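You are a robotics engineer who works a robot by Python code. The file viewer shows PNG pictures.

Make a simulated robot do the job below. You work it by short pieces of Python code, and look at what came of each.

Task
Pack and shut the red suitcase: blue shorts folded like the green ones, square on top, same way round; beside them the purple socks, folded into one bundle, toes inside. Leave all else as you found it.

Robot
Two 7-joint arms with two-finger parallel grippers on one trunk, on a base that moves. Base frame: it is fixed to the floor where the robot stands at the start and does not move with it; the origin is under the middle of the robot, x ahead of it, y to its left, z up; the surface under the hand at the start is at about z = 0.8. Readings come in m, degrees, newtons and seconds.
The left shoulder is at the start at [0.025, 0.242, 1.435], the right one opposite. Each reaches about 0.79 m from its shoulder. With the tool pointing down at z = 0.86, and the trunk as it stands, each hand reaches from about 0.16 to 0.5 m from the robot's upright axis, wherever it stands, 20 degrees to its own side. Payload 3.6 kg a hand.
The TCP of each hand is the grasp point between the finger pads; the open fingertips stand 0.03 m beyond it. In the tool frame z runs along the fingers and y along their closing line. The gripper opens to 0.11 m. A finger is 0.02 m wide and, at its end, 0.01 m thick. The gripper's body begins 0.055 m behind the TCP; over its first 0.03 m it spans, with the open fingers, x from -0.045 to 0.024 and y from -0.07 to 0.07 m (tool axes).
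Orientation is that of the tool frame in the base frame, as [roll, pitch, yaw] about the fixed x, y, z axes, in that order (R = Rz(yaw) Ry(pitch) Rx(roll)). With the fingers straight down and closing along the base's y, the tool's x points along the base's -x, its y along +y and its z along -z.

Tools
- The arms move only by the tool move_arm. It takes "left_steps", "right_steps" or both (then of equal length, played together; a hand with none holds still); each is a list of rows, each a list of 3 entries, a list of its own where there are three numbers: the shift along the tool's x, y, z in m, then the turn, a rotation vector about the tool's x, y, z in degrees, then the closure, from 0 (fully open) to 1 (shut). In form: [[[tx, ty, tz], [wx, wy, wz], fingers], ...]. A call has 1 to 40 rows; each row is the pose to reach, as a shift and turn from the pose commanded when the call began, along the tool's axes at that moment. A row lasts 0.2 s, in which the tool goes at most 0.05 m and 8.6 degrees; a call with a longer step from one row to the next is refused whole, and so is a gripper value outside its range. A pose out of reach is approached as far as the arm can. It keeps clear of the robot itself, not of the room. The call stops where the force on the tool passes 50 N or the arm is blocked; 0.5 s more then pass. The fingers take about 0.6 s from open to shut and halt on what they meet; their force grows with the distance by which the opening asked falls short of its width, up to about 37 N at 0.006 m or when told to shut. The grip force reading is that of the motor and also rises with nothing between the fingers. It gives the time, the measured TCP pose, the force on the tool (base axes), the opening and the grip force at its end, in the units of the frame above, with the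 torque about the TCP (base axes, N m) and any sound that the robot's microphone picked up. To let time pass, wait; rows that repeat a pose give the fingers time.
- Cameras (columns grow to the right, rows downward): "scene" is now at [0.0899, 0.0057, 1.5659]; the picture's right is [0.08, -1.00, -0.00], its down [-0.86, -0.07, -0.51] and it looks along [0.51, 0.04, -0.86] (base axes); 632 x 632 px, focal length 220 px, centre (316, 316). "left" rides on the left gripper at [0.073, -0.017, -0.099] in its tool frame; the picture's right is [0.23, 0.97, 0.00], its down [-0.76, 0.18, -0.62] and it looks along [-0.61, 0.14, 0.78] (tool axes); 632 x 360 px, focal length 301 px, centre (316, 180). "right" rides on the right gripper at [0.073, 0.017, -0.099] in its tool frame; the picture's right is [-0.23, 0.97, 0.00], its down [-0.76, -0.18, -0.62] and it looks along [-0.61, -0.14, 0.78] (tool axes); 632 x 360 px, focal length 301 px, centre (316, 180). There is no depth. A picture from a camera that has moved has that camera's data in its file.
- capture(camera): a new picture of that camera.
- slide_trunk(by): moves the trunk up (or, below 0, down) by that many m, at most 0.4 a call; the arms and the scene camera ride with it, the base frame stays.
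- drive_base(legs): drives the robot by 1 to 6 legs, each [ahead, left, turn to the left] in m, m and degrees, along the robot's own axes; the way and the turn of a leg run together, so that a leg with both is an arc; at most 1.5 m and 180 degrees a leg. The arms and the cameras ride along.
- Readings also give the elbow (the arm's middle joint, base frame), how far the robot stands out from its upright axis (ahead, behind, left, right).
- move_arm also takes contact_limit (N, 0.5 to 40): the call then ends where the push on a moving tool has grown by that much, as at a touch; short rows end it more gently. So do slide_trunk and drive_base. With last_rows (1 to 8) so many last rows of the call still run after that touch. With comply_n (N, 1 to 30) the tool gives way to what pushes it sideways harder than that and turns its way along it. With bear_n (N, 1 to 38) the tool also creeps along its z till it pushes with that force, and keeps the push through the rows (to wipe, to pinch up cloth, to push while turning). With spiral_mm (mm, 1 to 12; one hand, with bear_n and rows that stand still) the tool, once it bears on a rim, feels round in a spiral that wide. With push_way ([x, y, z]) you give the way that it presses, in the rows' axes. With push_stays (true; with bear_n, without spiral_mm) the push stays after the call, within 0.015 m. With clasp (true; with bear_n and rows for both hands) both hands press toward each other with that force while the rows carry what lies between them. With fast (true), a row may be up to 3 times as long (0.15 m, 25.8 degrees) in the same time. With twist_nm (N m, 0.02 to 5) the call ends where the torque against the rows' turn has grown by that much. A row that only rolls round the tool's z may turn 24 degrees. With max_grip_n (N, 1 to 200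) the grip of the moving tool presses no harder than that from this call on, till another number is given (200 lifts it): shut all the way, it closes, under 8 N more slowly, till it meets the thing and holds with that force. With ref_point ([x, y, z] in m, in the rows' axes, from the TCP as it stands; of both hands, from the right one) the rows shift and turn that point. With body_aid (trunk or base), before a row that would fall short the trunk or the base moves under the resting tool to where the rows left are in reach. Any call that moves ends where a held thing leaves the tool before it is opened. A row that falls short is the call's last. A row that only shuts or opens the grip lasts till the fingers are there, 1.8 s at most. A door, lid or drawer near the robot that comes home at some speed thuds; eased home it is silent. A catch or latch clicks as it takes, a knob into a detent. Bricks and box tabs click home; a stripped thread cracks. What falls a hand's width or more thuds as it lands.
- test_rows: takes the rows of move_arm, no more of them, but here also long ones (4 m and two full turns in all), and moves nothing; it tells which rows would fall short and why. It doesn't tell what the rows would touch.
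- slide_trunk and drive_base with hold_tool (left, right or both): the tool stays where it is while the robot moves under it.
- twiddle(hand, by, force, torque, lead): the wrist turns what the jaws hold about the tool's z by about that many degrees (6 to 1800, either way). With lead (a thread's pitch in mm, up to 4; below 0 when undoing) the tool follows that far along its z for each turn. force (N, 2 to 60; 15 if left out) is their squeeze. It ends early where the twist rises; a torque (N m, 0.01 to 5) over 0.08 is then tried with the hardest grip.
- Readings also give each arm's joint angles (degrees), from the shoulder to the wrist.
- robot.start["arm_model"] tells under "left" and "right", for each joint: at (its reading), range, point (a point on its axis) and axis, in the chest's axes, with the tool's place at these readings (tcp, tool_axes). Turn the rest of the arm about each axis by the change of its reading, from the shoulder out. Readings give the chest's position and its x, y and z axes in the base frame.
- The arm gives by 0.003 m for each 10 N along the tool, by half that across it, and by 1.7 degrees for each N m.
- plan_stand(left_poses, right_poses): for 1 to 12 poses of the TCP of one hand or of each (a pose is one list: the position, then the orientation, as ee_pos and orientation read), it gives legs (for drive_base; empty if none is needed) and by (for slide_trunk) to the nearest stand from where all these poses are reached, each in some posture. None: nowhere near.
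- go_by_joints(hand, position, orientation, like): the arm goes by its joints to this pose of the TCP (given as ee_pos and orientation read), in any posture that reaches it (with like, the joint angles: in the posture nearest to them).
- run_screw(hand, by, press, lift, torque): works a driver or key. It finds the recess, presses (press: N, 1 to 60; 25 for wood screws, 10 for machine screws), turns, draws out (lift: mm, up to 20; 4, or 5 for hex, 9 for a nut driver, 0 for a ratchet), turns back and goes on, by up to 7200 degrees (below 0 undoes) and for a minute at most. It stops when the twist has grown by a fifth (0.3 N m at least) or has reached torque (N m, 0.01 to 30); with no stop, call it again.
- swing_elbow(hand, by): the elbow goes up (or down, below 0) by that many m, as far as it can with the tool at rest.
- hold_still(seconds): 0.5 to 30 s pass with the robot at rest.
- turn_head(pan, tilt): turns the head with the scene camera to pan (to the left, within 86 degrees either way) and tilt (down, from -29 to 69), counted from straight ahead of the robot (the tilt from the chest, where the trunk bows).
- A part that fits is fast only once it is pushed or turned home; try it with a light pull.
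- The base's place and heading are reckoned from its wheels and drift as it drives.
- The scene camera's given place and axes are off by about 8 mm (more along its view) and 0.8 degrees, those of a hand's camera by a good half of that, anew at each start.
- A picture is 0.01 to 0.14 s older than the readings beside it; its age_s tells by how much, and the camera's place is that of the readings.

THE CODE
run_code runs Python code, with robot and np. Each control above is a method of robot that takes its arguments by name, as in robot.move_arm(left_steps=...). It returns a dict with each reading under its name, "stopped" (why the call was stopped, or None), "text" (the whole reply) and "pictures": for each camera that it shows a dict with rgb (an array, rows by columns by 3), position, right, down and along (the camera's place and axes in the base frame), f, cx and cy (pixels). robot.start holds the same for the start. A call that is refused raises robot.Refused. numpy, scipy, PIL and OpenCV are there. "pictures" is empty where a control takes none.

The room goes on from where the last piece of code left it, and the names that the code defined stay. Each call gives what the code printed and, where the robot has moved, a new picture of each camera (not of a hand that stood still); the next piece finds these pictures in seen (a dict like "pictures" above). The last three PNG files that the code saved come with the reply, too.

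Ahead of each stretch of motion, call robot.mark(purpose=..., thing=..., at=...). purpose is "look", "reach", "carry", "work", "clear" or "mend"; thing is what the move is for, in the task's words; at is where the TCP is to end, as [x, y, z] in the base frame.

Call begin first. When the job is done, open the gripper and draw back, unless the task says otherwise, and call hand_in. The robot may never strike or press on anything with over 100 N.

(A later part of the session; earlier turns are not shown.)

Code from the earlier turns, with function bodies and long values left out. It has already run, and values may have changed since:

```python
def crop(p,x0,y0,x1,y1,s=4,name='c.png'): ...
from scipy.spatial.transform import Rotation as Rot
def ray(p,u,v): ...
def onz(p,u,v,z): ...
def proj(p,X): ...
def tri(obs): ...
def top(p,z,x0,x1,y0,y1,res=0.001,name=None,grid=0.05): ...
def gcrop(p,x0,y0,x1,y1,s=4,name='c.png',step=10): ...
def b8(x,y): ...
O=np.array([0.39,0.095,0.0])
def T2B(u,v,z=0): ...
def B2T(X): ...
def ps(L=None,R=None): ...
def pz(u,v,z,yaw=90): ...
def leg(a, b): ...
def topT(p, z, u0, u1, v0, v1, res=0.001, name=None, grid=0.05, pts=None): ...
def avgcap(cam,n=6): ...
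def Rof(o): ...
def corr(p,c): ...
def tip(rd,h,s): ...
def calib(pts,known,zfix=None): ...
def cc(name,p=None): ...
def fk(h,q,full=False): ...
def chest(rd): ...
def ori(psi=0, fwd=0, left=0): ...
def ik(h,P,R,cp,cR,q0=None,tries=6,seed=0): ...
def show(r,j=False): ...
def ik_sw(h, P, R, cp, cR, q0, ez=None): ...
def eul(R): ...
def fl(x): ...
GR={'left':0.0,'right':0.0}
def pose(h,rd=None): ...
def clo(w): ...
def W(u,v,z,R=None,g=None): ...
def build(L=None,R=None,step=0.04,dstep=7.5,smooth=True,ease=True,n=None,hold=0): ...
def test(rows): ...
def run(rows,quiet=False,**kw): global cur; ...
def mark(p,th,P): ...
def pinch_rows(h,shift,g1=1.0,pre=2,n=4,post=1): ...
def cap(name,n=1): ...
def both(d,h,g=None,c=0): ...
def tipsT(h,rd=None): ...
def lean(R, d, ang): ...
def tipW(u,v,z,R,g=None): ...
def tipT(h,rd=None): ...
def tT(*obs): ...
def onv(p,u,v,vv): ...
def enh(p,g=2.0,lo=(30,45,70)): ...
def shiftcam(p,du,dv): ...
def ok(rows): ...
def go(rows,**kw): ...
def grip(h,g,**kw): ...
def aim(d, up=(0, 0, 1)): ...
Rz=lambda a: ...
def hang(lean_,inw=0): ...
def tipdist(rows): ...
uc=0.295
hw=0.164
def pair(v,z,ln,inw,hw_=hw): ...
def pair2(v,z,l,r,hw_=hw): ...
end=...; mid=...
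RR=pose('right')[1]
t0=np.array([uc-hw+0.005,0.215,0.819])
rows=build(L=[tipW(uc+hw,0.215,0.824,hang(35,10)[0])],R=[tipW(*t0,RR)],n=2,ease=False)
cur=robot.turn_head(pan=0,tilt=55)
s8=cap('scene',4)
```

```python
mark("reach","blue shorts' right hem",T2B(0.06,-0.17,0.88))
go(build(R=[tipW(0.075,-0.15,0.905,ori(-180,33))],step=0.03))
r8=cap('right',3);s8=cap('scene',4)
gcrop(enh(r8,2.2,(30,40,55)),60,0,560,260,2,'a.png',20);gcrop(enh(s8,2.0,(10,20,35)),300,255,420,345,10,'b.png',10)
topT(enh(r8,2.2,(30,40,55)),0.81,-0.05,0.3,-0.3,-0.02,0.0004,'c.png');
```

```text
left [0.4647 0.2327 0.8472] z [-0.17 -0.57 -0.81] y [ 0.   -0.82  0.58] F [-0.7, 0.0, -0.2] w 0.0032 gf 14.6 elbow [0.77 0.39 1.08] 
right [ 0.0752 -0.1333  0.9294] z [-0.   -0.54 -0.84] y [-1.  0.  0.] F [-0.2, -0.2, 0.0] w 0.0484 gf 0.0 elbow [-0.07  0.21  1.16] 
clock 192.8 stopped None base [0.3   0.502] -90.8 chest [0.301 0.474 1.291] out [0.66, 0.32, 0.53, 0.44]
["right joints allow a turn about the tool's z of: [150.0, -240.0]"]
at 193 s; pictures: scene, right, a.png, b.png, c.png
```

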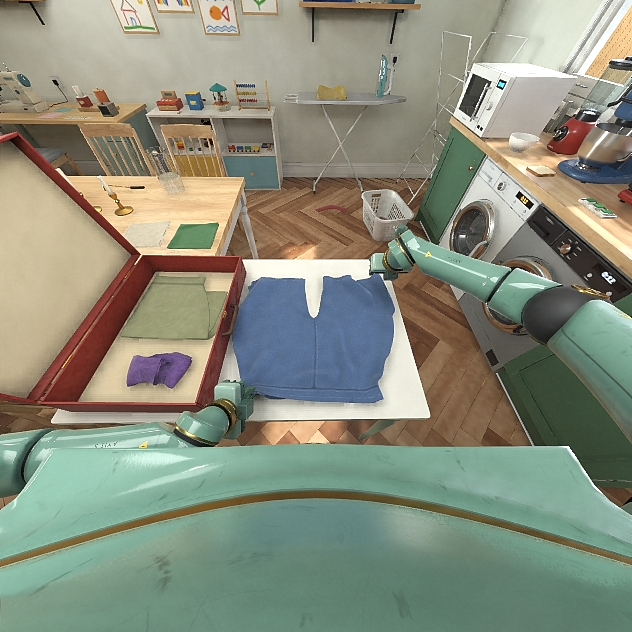

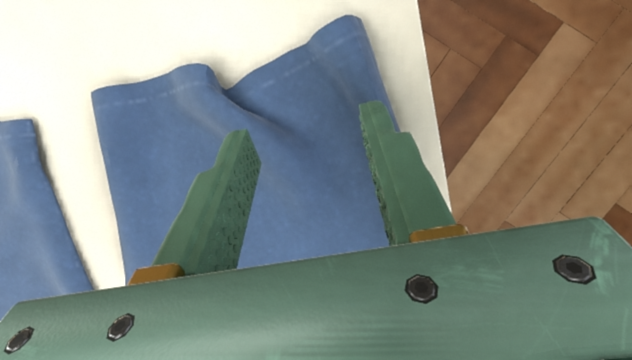

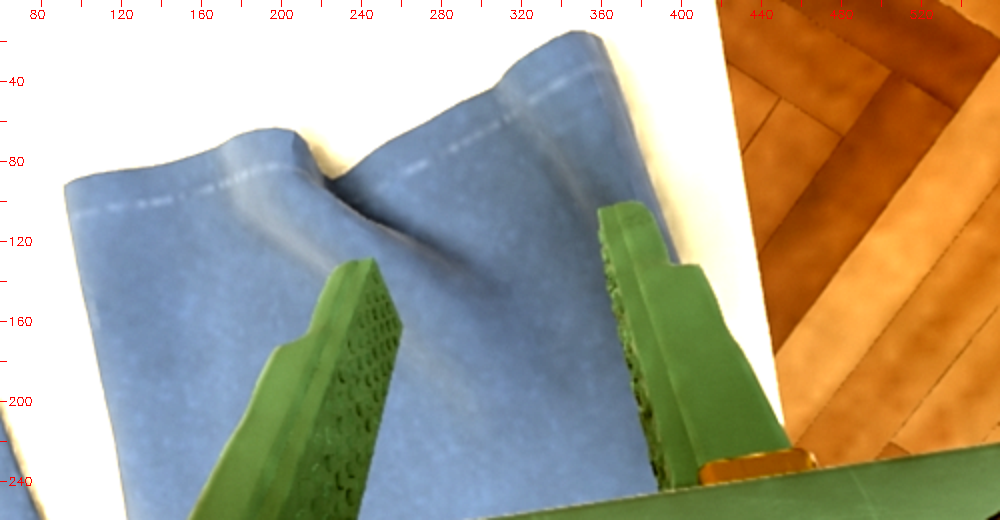

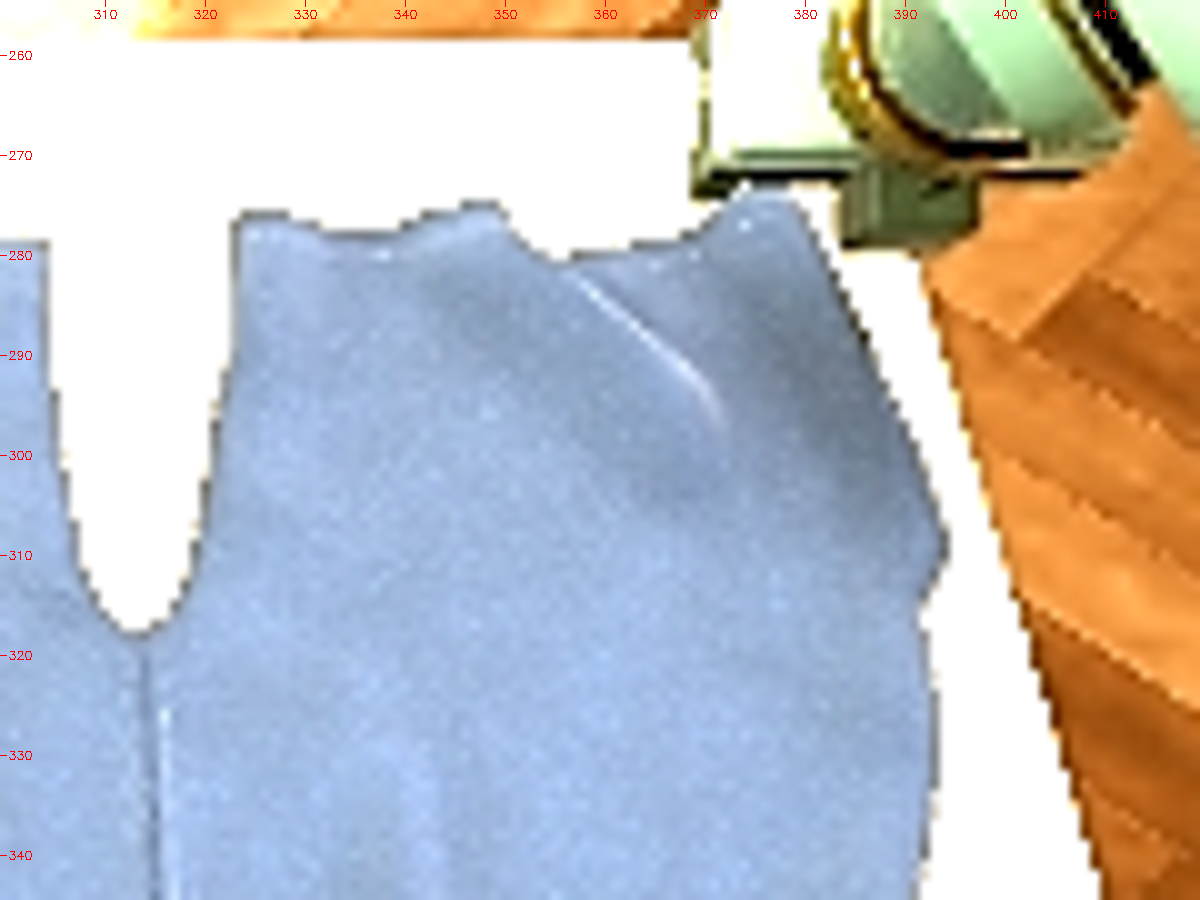

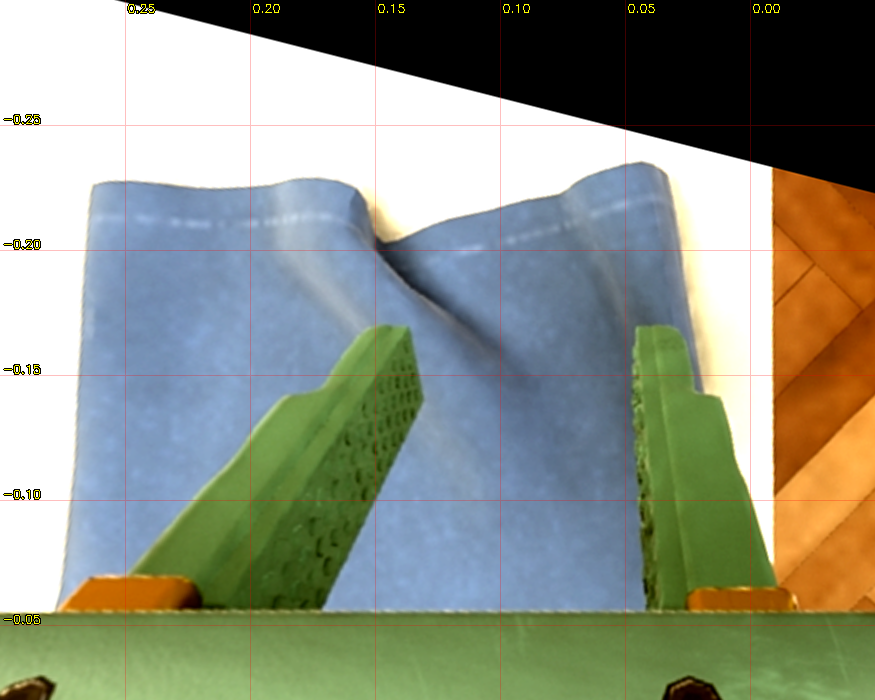

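```python
mark("reach","blue shorts' left hem corner",T2B(0.51,-0.175,0.84))
go(build(L=[tipW(uc+hw,0.212,0.828,hang(15,12)[0])],R=[tipW(0.10,-0.15,0.93,ori(-180,22))],step=0.03),quiet=True)
cur=robot.slide_trunk(by=-0.09,hold_tool='both');show(cur,True)
def baseT(rd=None):
    x=(rd or cur)['robot x, y, heading'];b=B2T([x[0],x[1],0]);return np.array([b[0],b[1],x[2]+20.5+90])
def emu(w,b):
    # waypoint w as seen from base pose b=(u,v,yaw to the left) -> same arm pose at the present base pose
    b0=baseT();Rr=Rz(b0[2]-b[2]);P,R,g=w
    return (T2B(b0[0],b0[1],0)+Rr@(P-T2B(b[0],b[1],0)),Rr@R,g)
def long_rows(h,ws):
    p,R=pose(h);return [[fl(R.T@(P-p)),fl(np.degrees(Rot.from_matrix(R.T@Rr).as_rotvec())),GR[h]] for P,Rr,g in ws]
print(baseT())
```

```text
left [0.4654 0.2189 0.8561] z [-0.22 -0.25 -0.94] y [-0.   -0.97  0.26] F [-0.1, 0.0, -0.1] w 0.0032 gf 15.1 elbow [0.79 0.33 1.06] [38.5, 57.7, -78.6, 141.9, 54.2, -89.4, 18.7]
right [ 0.1001 -0.1385  0.9591] z [-0.   -0.38 -0.93] y [-1. -0.  0.] F [-0.5, -0.1, 0.2] w 0.0484 gf 0.1 elbow [-0.07  0.17  1.15] [81.2, 29.2, -79.6, 73.4, -144.4, 86.1, 19.9]
clock 195.9 stopped None base [0.3   0.502] -90.8 chest [0.301 0.457 1.222] out [0.69, 0.32, 0.56, 0.44]
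['left hand out of reach, approached as far as the arm can: row 1']
[ 0.30008118  0.50176641 -0.8       ]
at 196 s; pictures: scene, right, left
```

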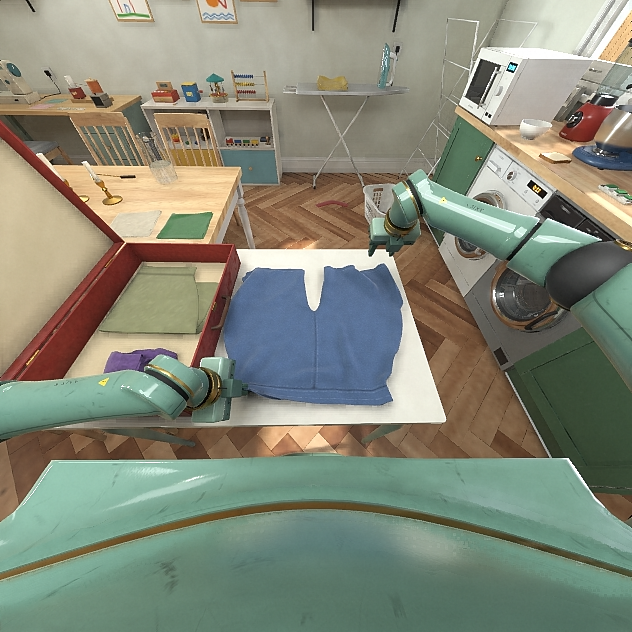

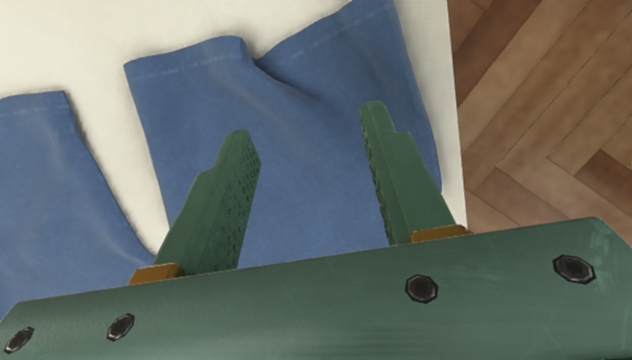

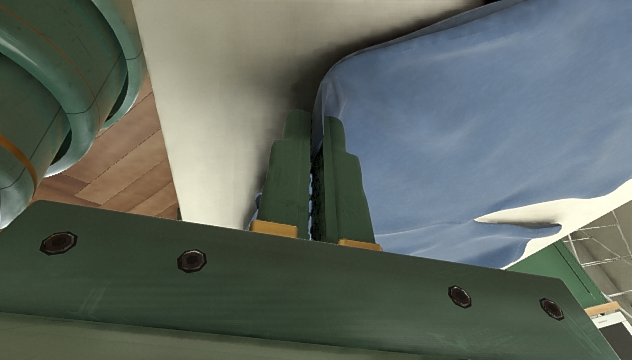

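```python
bA=(0.36,0.50,30);bB=(0.29,0.50,-2)
def rollL(psi,f,inw):
    # left tool leaning f forward, inw to the right, turned to heading psi
    return ori(psi,f,-inw)
LA=[emu(tipW(uc+hw,0.212,0.828,pose('left')[1]),bA),emu(tipW(0.42,0.205,0.90,rollL(-135,18,12)),bA),emu(tipW(0.41,0.205,0.90,rollL(-160,18,12)),bA),
    emu(tipW(0.16,0.205,0.88,rollL(-230,18,12)),bB),emu(tipW(0.128,0.204,0.83,rollL(-270,20,12)),bB)]
print(robot.test_rows(left_steps=long_rows('left',LA))['text'])
for Rp_ in (ori(-180,20,20),ori(-90,15,28),ori(-270,15,28),ori(-150,20,10)):
    RA=[emu(tipW(0.48,-0.15,0.93,Rp_),bA),emu(tipW(0.525,-0.18,0.803,Rp_),bA),emu(tipW(0.47,-0.175,0.93,Rp_),bA),emu(tipW(0.02,-0.18,0.83,lean(Rp_,(1,0),20)),bB)]
    print(robot.test_rows(right_steps=long_rows('right',RA))['text'])
```

```text
every row is in reach
right hand would fall short: row 4 (row 4: the arm is stretched; short by 0.011 m and 3.0 degrees; the last pose is in reach with the trunk moved by -0.1 m; with body_aid the robot looks for a place from which the rows are in reach)
right hand would fall short: row 4 (row 4: the arm is stretched; short by 0.03 m and 10.0 degrees; the last pose is in reach with the trunk moved by -0.15 m; with body_aid the robot looks for a place from which the rows are in reach)
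right hand would fall short: row 4 (row 4: the arm is stretched; short by 0.03 m and 10.0 degrees; the last pose is in reach with the trunk moved by -0.15 m; with body_aid the robot looks for a place from which the rows are in reach)
every row is in reach
at 196 s; pictures: scene
```

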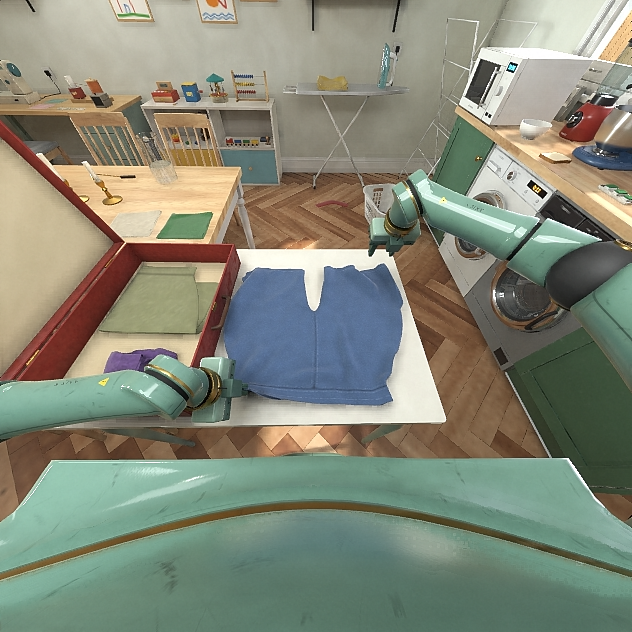

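```python
def drive_to(b,**kw):
    global cur
    b0=baseT();lg=leg((b0[0],b0[1],b0[2]-90),(b[0],b[1],b[2]-90))
    cur=robot.drive_base(legs=[lg],**kw);show(cur,True);print(baseT());return cur
drive_to(bA,hold_tool='left')
r9=cap('right',3);s9=cap('scene',4)
topT(enh(s9,1.6,(10,20,35)),0.806,-0.1,0.7,-0.4,0.35,0.0007,'a.png');
topT(enh(r9,2.2,(30,40,55)),0.806,0.36,0.62,-0.28,-0.04,0.0003,'c.png',grid=0.02);
```

```text
left [0.464  0.2181 0.8554] z [-0.21 -0.25 -0.95] y [-0.01 -0.97  0.26] F [-0.8, 0.1, 0.1] w 0.0032 gf 14.9 elbow [0.76 0.4  1.  ] [50.5, 15.4, -85.4, 117.0, 69.3, -101.2, 4.7]
right [ 0.5097 -0.1549  0.9583] z [ 0.19 -0.33 -0.93] y [-0.86 -0.5   0.  ] F [0.0, -0.6, 0.2] w 0.0484 gf 0.0 elbow [0.21 0.02 1.15] [81.2, 29.1, -79.6, 73.2, -144.4, 86.0, 19.8]
clock 201.0 stopped None base [0.36  0.498] -61.0 chest [0.384 0.461 1.222] out [0.69, 0.3, 0.35, 0.44]
[ 0.3595926   0.49764687 29.        ]
at 201 s; pictures: scene, right, a.png, c.png
```

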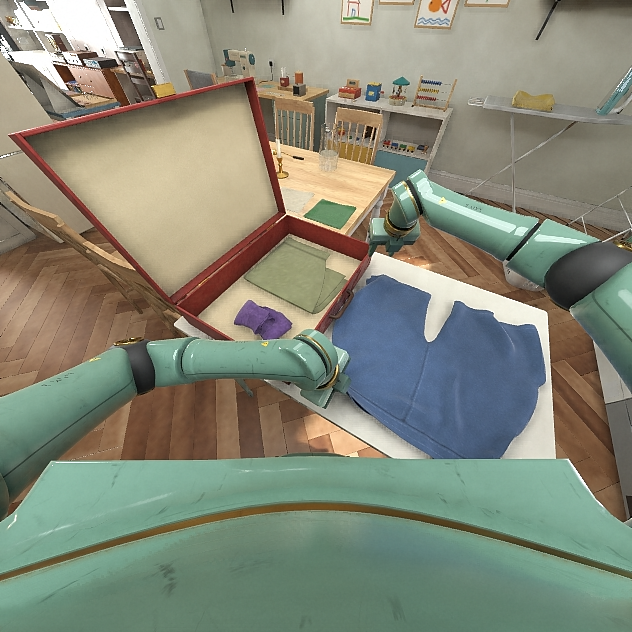

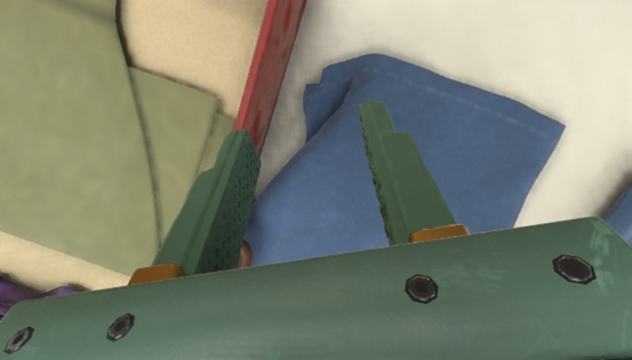

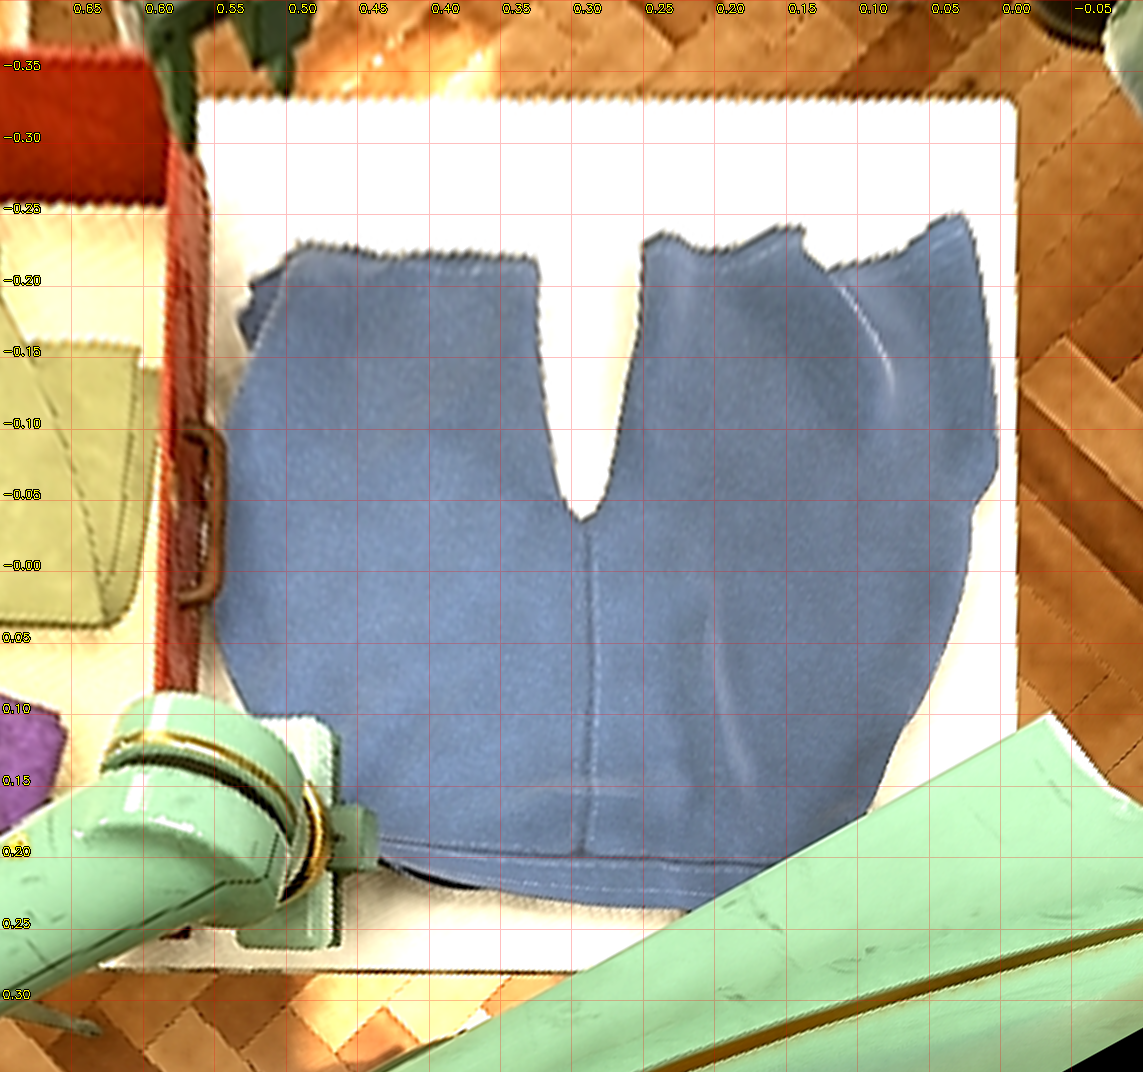

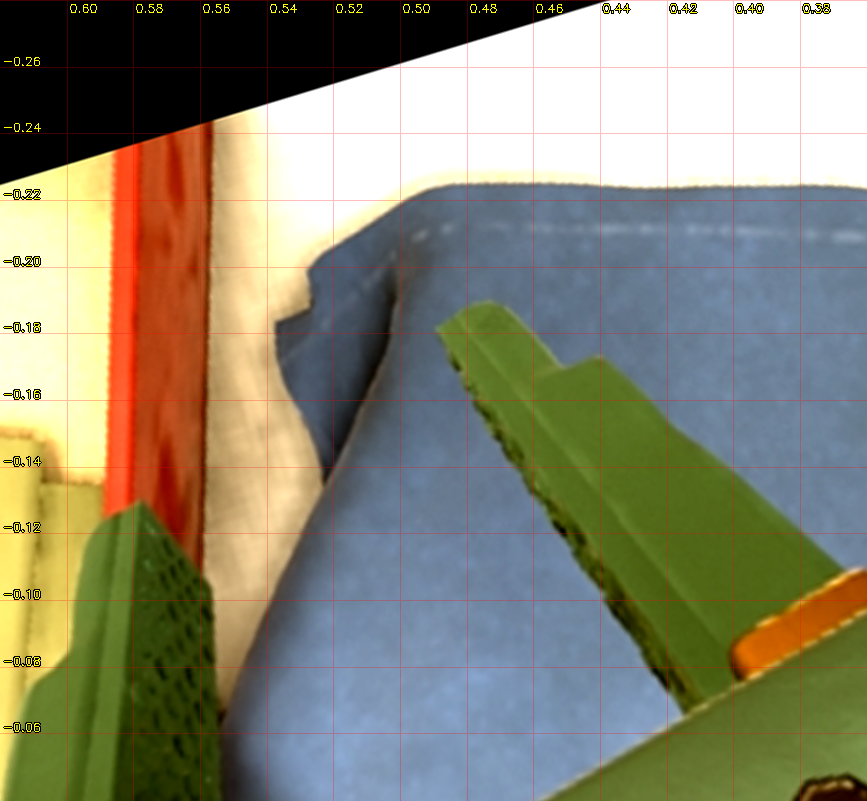

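```python
dd=(0.94,-0.34);Rp=lean(ori(-110),dd,27);tp=np.array([0.530,-0.178])
rows=build(R=[tipW(tp[0]-0.012,tp[1]+0.003,0.875,Rp,clo(0.05)),tipW(*tp,0.828,Rp,clo(0.05))],step=0.03)
print(robot.test_rows(right_steps=long_rows('right',[tipW(*tp,0.80,Rp)]))['text'])
go(rows)
r9=cap('right',3)
topT(enh(r9,2.2,(30,40,55)),0.806,0.40,0.62,-0.28,-0.08,0.0003,'c.png',grid=0.02,pts=tipsT('right'));
```

```text
every row is in reach
left [0.4638 0.2179 0.8556] z [-0.21 -0.25 -0.95] y [-0.01 -0.97  0.26] F [-0.4, 0.0, 0.1] w 0.0032 gf 15.2 elbow [0.76 0.4  1.  ] 
right [ 0.517  -0.1738  0.8545] z [ 0.42 -0.15 -0.89] y [-0.34 -0.94 -0.  ] F [0.0, -0.6, 0.1] w 0.0484 gf 0.1 elbow [0.23 0.04 1.1 ] 
clock 203.0 stopped None base [0.36  0.498] -61.0 chest [0.384 0.461 1.222] out [0.71, 0.3, 0.35, 0.41]
["right joints allow a turn about the tool's z of: [220.0, -140.0]"]
at 203 s; pictures: scene, right, c.png
```

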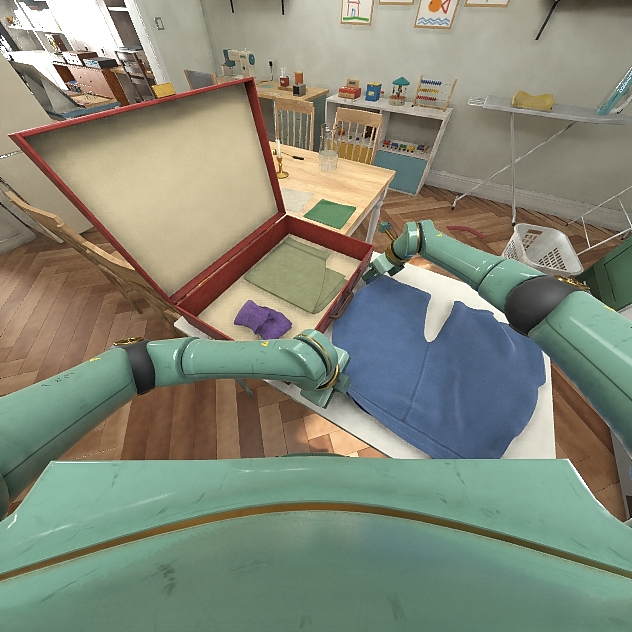

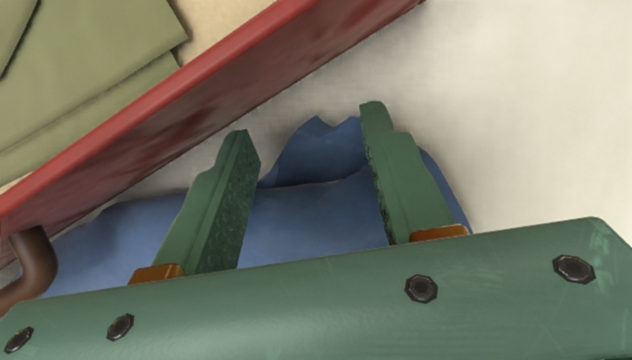

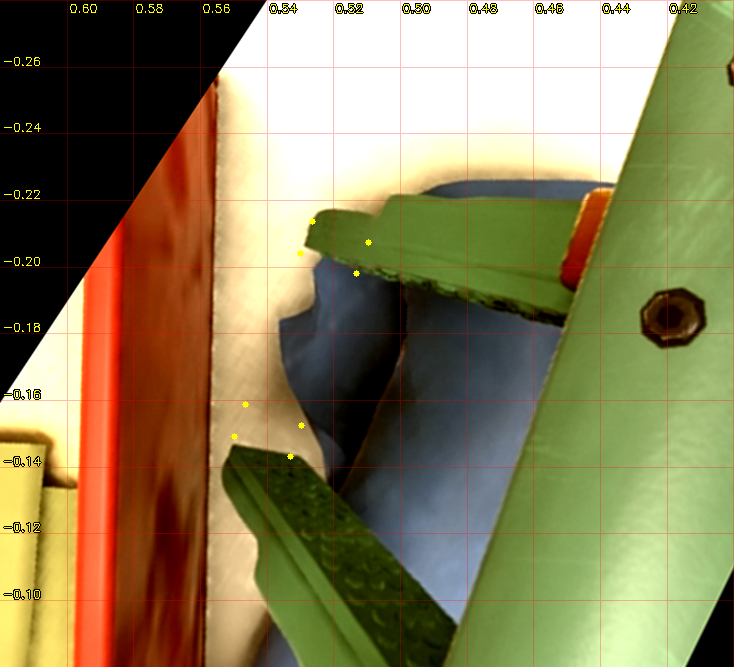

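```python
tp=np.array([0.520,-0.176])
go(build(R=[tipW(*tp,0.809,Rp)],n=2,ease=False),quiet=True)
mark("work","blue shorts",T2B(0.03,-0.18,0.85))
p,R=pose('right');pw=fl(R.T@np.array([0,0,-1.0]))
run(dict(right_steps=pinch_rows('right',(0,0),pre=2)),bear_n=4,push_way=pw);print(tipT('right'))
```

```text
left [0.464  0.2182 0.8556] z [-0.21 -0.25 -0.95] y [-0.01 -0.97  0.26] F [-0.8, -0.2, -0.1] w 0.0032 gf 14.7 elbow [0.76 0.4  1.  ] 
right [ 0.5073 -0.1711  0.8327] z [ 0.43 -0.16 -0.89] y [-0.35 -0.94  0.  ] F [-0.2, -0.3, 3.7] w 0.0048 gf 11.1 elbow [0.22 0.05 1.09] 
clock 211.3 stopped None base [0.36  0.498] -61.0 chest [0.384 0.461 1.222] out [0.7, 0.3, 0.35, 0.42]
["right joints allow a turn about the tool's z of: [230.0, -140.0]"]
[ 0.52015012 -0.17594281  0.80601787]
at 211 s; pictures: scene, right
```

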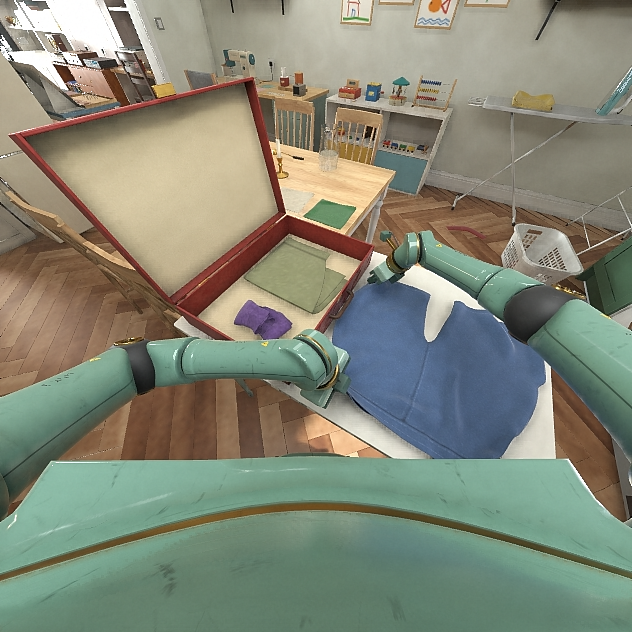

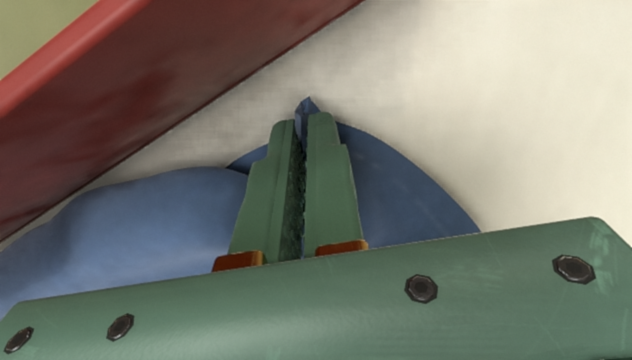

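```python
rows=build(L=[tipW(0.452,0.208,0.86,rollL(-110,17,12)),tipW(0.405,0.205,0.905,rollL(-160,18,12))],R=[tipW(0.519,-0.177,0.865,Rp),tipW(0.475,-0.185,0.94,Rp)],step=0.025)
go(rows);show(cur,True)
s9=cap('scene',3);gcrop(enh(s9,1.6,(10,20,35)),280,200,570,470,4,'a.png',10)
```

```text
left [0.4113 0.214  0.933 ] z [-0.21 -0.3  -0.93] y [-0.91 -0.29  0.3 ] F [-0.1, -0.6, -0.6] w 0.0034 gf 14.5 elbow [0.63 0.43 0.94] 
right [ 0.4614 -0.1812  0.9638] z [ 0.43 -0.15 -0.89] y [-0.34 -0.94 -0.01] F [0.2, -0.2, -0.1] w 0.0044 gf 9.2 elbow [0.15 0.02 1.15] 
clock 215.0 stopped None base [0.36  0.498] -61.0 chest [0.383 0.461 1.223] out [0.69, 0.3, 0.3, 0.49]
["left joints allow a turn about the tool's z of: [0.0, -10.0]", "right joints allow a turn about the tool's z of: [230.0, -140.0]"]
left [0.4113 0.214  0.933 ] z [-0.21 -0.3  -0.93] y [-0.91 -0.29  0.3 ] F [-0.1, -0.6, -0.6] w 0.0034 gf 14.5 elbow [0.63 0.43 0.94] [29.0, -3.9, -65.0, 121.2, 75.0, -143.6, -55.5]
right [ 0.4614 -0.1812  0.9638] z [ 0.43 -0.15 -0.89] y [-0.34 -0.94 -0.01] F [0.2, -0.2, -0.1] w 0.0044 gf 9.2 elbow [0.15 0.02 1.15] [78.8, 39.6, -75.1, 70.2, -117.8, 73.0, -33.8]
clock 215.0 stopped None base [0.36  0.498] -61.0 chest [0.383 0.461 1.223] out [0.69, 0.3, 0.3, 0.49]
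["left joints allow a turn about the tool's z of: [0.0, -10.0]", "right joints allow a turn about the tool's z of: [230.0, -140.0]"]
at 215 s; pictures: scene, right, left, a.png
```

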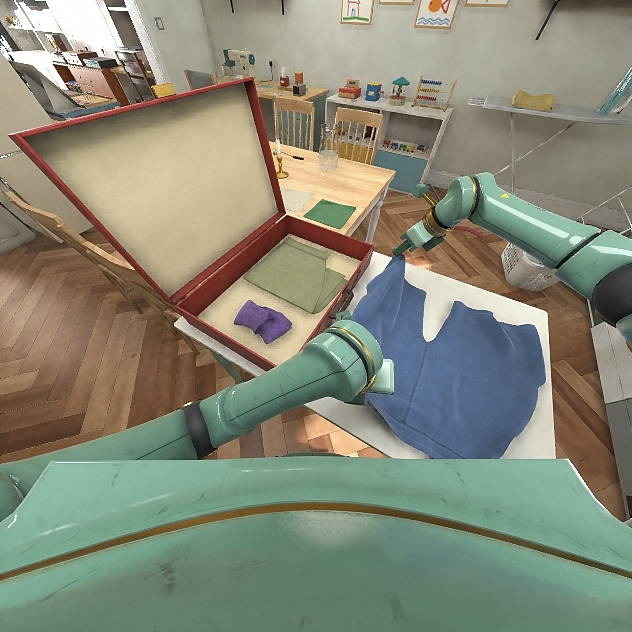

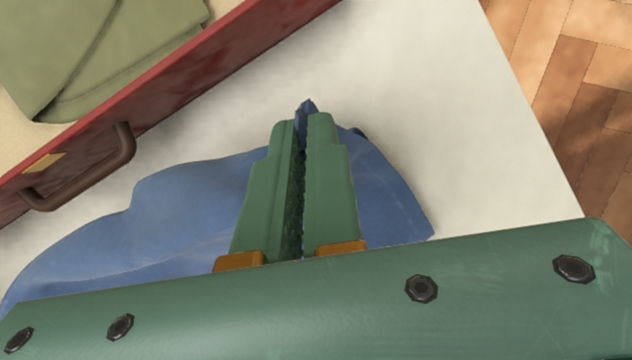

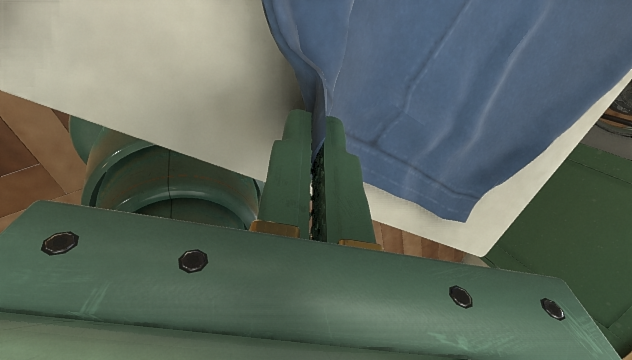

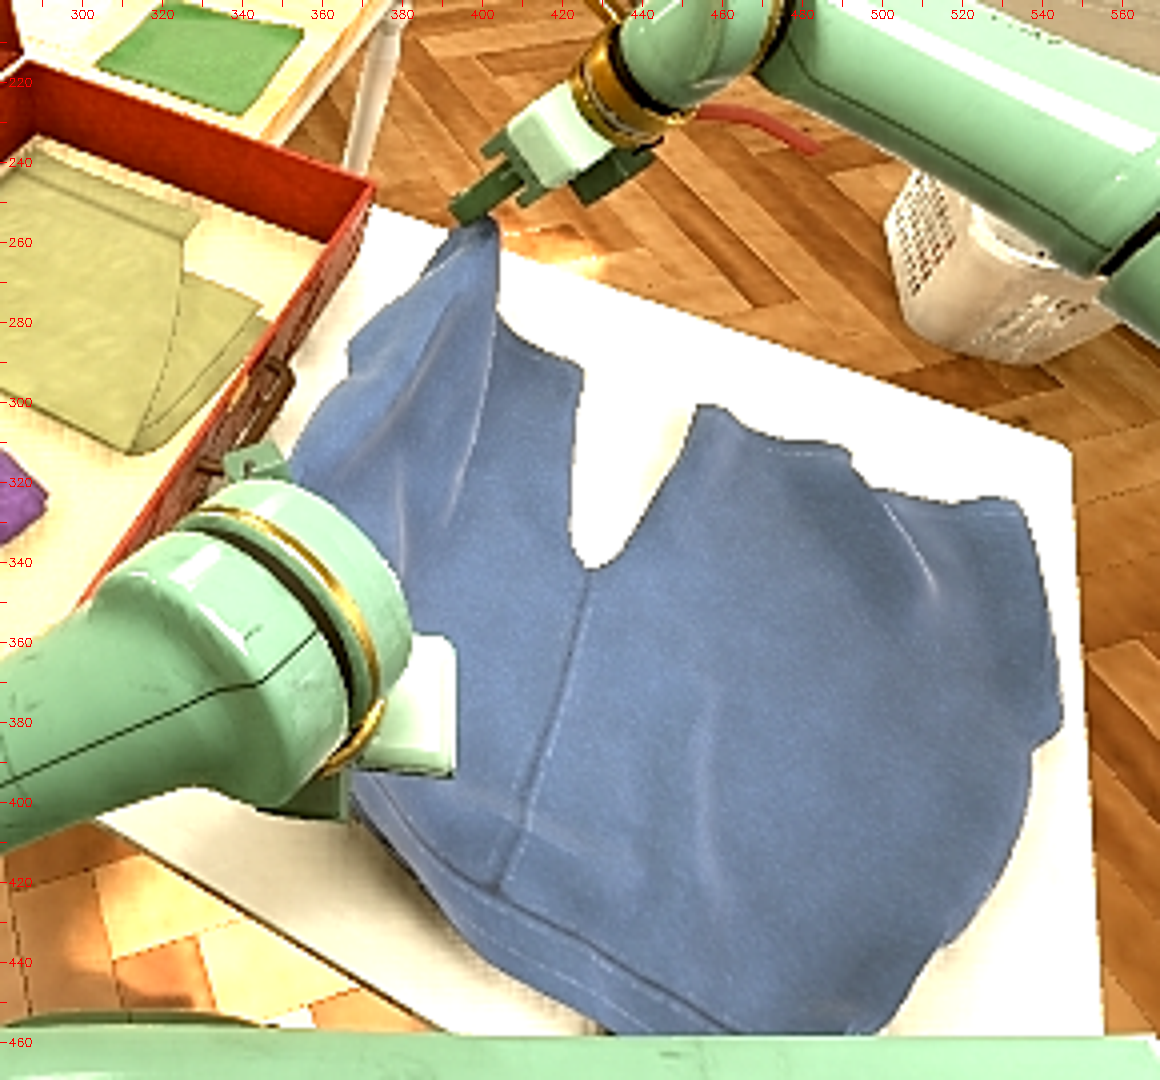

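```python
Rend=lean(ori(-100),(0.85,-0.5),40)
for b in ((0.29,0.50,-2),(0.28,0.50,3),(0.29,0.5,7)):
    LA=[emu(tipW(0.21,0.205,0.925,rollL(-215,15,12)),b),emu(tipW(0.15,0.205,0.875,rollL(-250,15,10)),b),emu(tipW(0.128,0.204,0.83,rollL(-270,15,8)),b)]
    RA=[emu(tipW(0.10,-0.185,0.97,lean(ori(-110),(0.85,-0.5),33)),b),emu(tipW(0.05,-0.185,0.91,Rend),b),emu(tipW(0.02,-0.185,0.84,Rend),b)]
    print(b,robot.test_rows(left_steps=long_rows('left',LA),right_steps=long_rows('right',RA))['text'])
```

```text
(0.29, 0.5, -2) left hand would fall short: row 1, 2 (row 1: the arm would meet the robot's body; short by 0.034 m and 23.0 degrees; another posture of the arm reaches the last pose; with body_aid the robot looks for a place from which the rows are in reach)
right hand would fall short: row 3 (row 3: the arm is stretched; short by 0.026 m and 0.0 degrees; the last pose is in reach with the trunk moved by -0.1 m; with body_aid the robot looks for a place from which the rows are in reach)
(0.28, 0.5, 3) left hand would fall short: row 1, 2 (row 1: the arm would meet the robot's body; short by 0.023 m and 27.0 degrees; another posture of the arm reaches the last pose; with body_aid the robot looks for a place from which the rows are in reach)
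(0.29, 0.5, 7) left hand would fall short: row 1 (row 1: the arm would meet the robot's body; short by 0.017 m and 23.0 degrees; another posture of the arm reaches the last pose; with body_aid the robot looks for a place from which the rows are in reach)
at 215 s; pictures: scene
```

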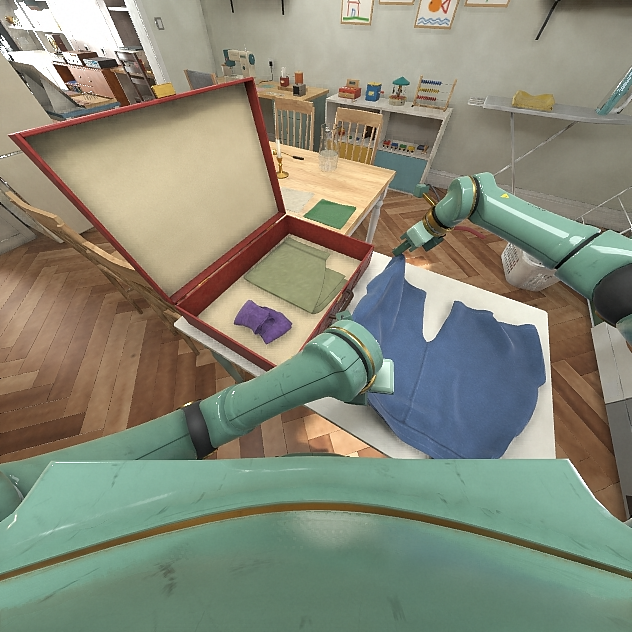

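```python
b=(0.28,0.50,3)
for f,inw in ((5,25),(0,15),(0,30),(5,10),(-5,20)):
    LA=[emu(tipW(0.225,0.203,0.915,rollL(-205,f,inw)),b),emu(tipW(0.155,0.204,0.875,rollL(-245,f,inw)),b),emu(tipW(0.128,0.204,0.83,rollL(-270,f+8,inw*0.7)),b)]
    print(f,inw,robot.test_rows(left_steps=long_rows('left',LA))['text'])
```

```text
5 25 every row is in reach
0 15 every row is in reach
0 30 every row is in reach
5 10 every row is in reach
-5 20 every row is in reach
at 215 s; pictures: scene
```

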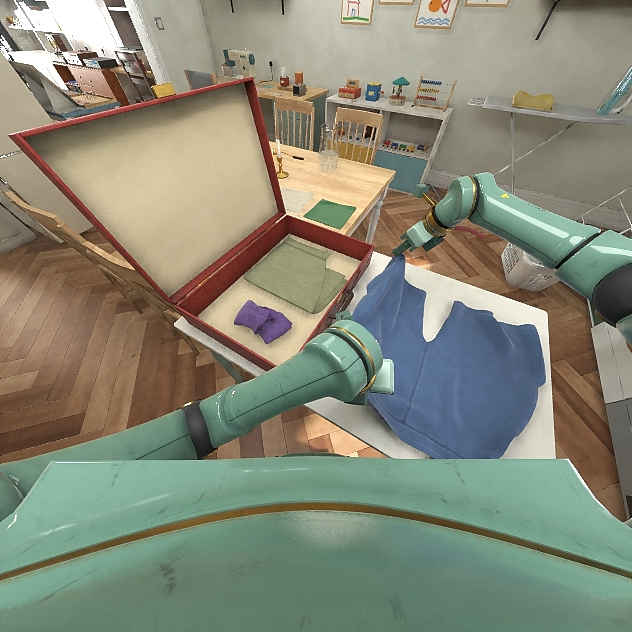

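```python
mark("work","blue shorts",T2B(0.08,-0.17,0.96))
drive_to((0.285,0.49,4));print(tipT('left'),tipT('right'))
s9=cap('scene',3);gcrop(enh(s9,1.6,(10,20,35)),220,180,510,450,4,'a.png',10)
```

```text
left [0.212  0.2116 0.9328] z [-0.32 -0.19 -0.93] y [-0.95  0.11  0.3 ] F [-0.4, 0.0, -0.3] w 0.0034 gf 15.0 elbow [0.5  0.32 0.94] [28.9, -3.8, -65.0, 121.1, 74.8, -143.4, -55.6]
right [ 0.0926 -0.1683  0.9641] z [ 0.33 -0.32 -0.89] y [-0.7  -0.71 -0.  ] F [-0.1, -0.1, -0.4] w 0.0044 gf 9.5 elbow [-0.11  0.15  1.15] [79.0, 39.5, -75.2, 70.3, -118.1, 73.1, -33.6]
clock 217.3 stopped None base [0.284 0.489] -85.4 chest [0.29  0.447 1.223] out [0.69, 0.32, 0.3, 0.49]
[0.28397597 0.48944602 4.6       ]
[0.20253536 0.20598707 0.90490245] [ 0.10238497 -0.17781412  0.93736997]
at 218 s; pictures: scene, right, left, a.png
```

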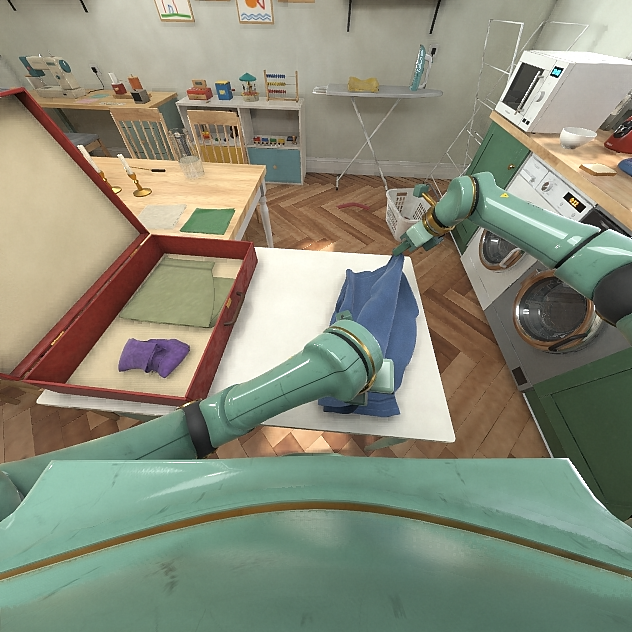

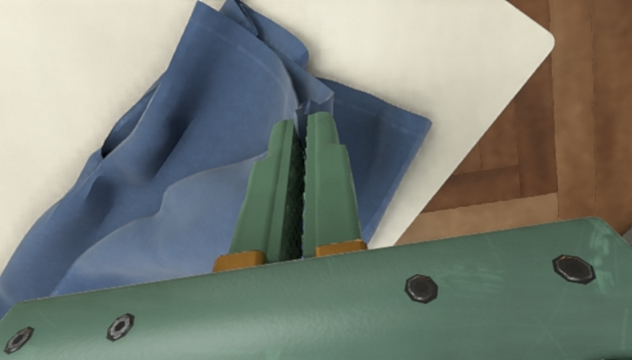

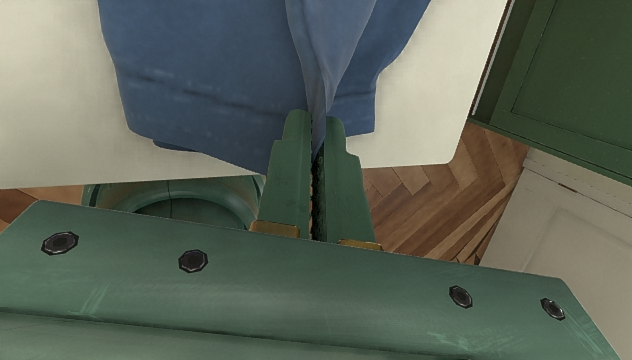

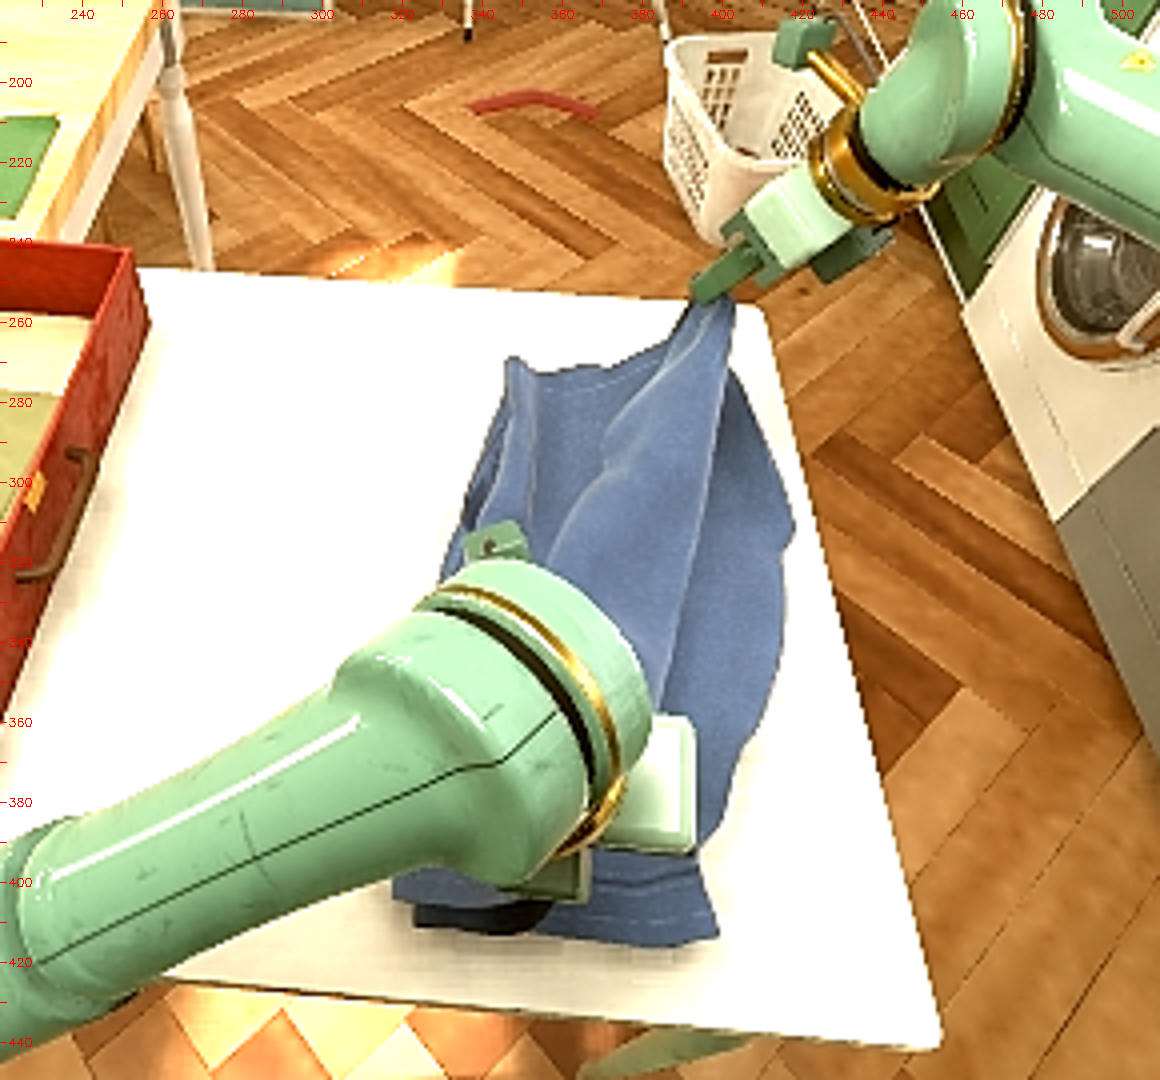

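```python
r9=cap('right',2);l9=cap('left',2)
print('low hem outer',B2T(onz(r9,432,122,0.81)),'low inner',B2T(onz(r9,232,0,0.81)),'up inner',B2T(onz(r9,197,2,0.82)))
print('low waist corner',B2T(onz(l9,375,132,0.806)),B2T(onz(s9,399,413,0.806)),'seam',B2T(onz(l9,375,93,0.806)),'fold',B2T(onz(l9,128,128,0.82)))
print('table corner',B2T(onz(l9,452,163,0.802)),B2T(onz(s9,455,441,0.802)),B2T(onz(r9,557,40,0.802)))
topT(enh(s9,1.6,(10,20,35)),0.806,-0.1,0.45,-0.35,0.3,0.0007,'a.png');
```

```text
low hem outer [ 0.03008871 -0.23010043  0.81      ] low inner [ 0.22799393 -0.21827833  0.81      ] up inner [ 0.24749788 -0.20046026  0.82      ]
low waist corner [0.10221897 0.24809689 0.806     ] [0.10594758 0.2298103  0.806     ] seam [0.11083079 0.21205531 0.806     ] fold [0.30079705 0.23861938 0.82      ]
table corner [-0.01218078  0.28795037  0.802     ] [-0.0115345   0.27779774  0.802     ] [-0.0119059  -0.33628106  0.802     ]
at 218 s; pictures: a.png
```

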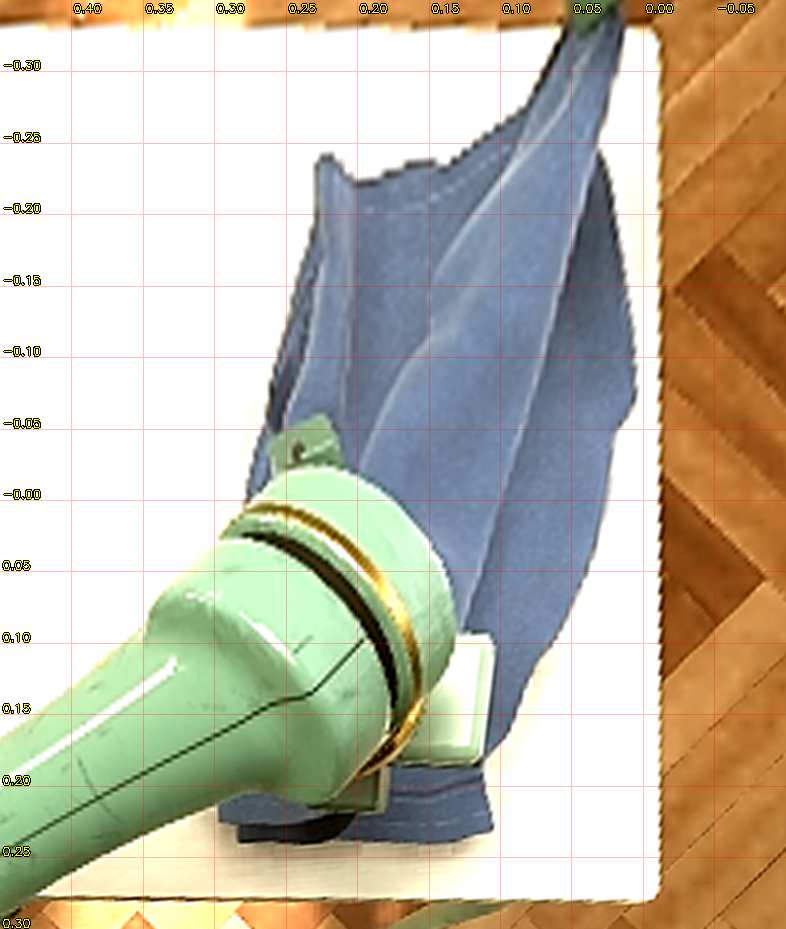

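```python
Rend=lean(ori(-125),(0.72,-0.7),42)
rows=build(L=[tipW(0.175,0.207,0.895,rollL(-215,6,18)),tipW(0.142,0.209,0.865,rollL(-248,8,14)),tipW(0.126,0.21,0.832,rollL(-270,14,10))],
           R=[tipW(0.07,-0.185,0.92,lean(ori(-131),(0.72,-0.7),33)),tipW(0.04,-0.192,0.88,lean(ori(-127),(0.72,-0.7),40)),tipW(0.025,-0.195,0.845,Rend)],step=0.02)
go(rows);show(cur,True)
s9=cap('scene',3);topT(enh(s9,1.6,(10,20,35)),0.812,-0.1,0.45,-0.35,0.3,0.0007,'a.png');
```

```text
left [0.1315 0.2165 0.8606] z [-0.17 -0.24 -0.95] y [-0.02  0.97 -0.24] F [0.2, 0.4, 0.2] w 0.0032 gf 14.6 elbow [0.45 0.26 0.99] 
right [ 0.0112 -0.1809  0.8678] z [ 0.48 -0.47 -0.74] y [-0.61 -0.79  0.11] F [0.8, 0.2, -0.1] w 0.0044 gf 9.7 elbow [-0.12  0.18  1.08] 
clock 221.7 stopped None base [0.284 0.489] -85.3 chest [0.291 0.448 1.223] out [0.68, 0.32, 0.31, 0.5]
["left joints allow a turn about the tool's z of: [40.0, -20.0]", "right joints allow a turn about the tool's z of: [240.0, -100.0]"]
left [0.1315 0.2165 0.8606] z [-0.17 -0.24 -0.95] y [-0.02  0.97 -0.24] F [0.2, 0.4, 0.2] w 0.0032 gf 14.6 elbow [0.45 0.26 0.99] [43.6, -13.3, -87.1, 94.7, 63.6, -119.2, -138.3]
right [ 0.0112 -0.1809  0.8678] z [ 0.48 -0.47 -0.74] y [-0.61 -0.79  0.11] F [0.8, 0.2, -0.1] w 0.0044 gf 9.7 elbow [-0.12  0.18  1.08] [60.6, 41.9, -62.0, 55.2, -96.0, 51.1, -70.2]
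clock 221.7 stopped None base [0.284 0.489] -85.3 chest [0.291 0.448 1.223] out [0.68, 0.32, 0.31, 0.5]
["left joints allow a turn about the tool's z of: [40.0, -20.0]", "right joints allow a turn about the tool's z of: [240.0, -100.0]"]
at 222 s; pictures: scene, right, left, a.png
```

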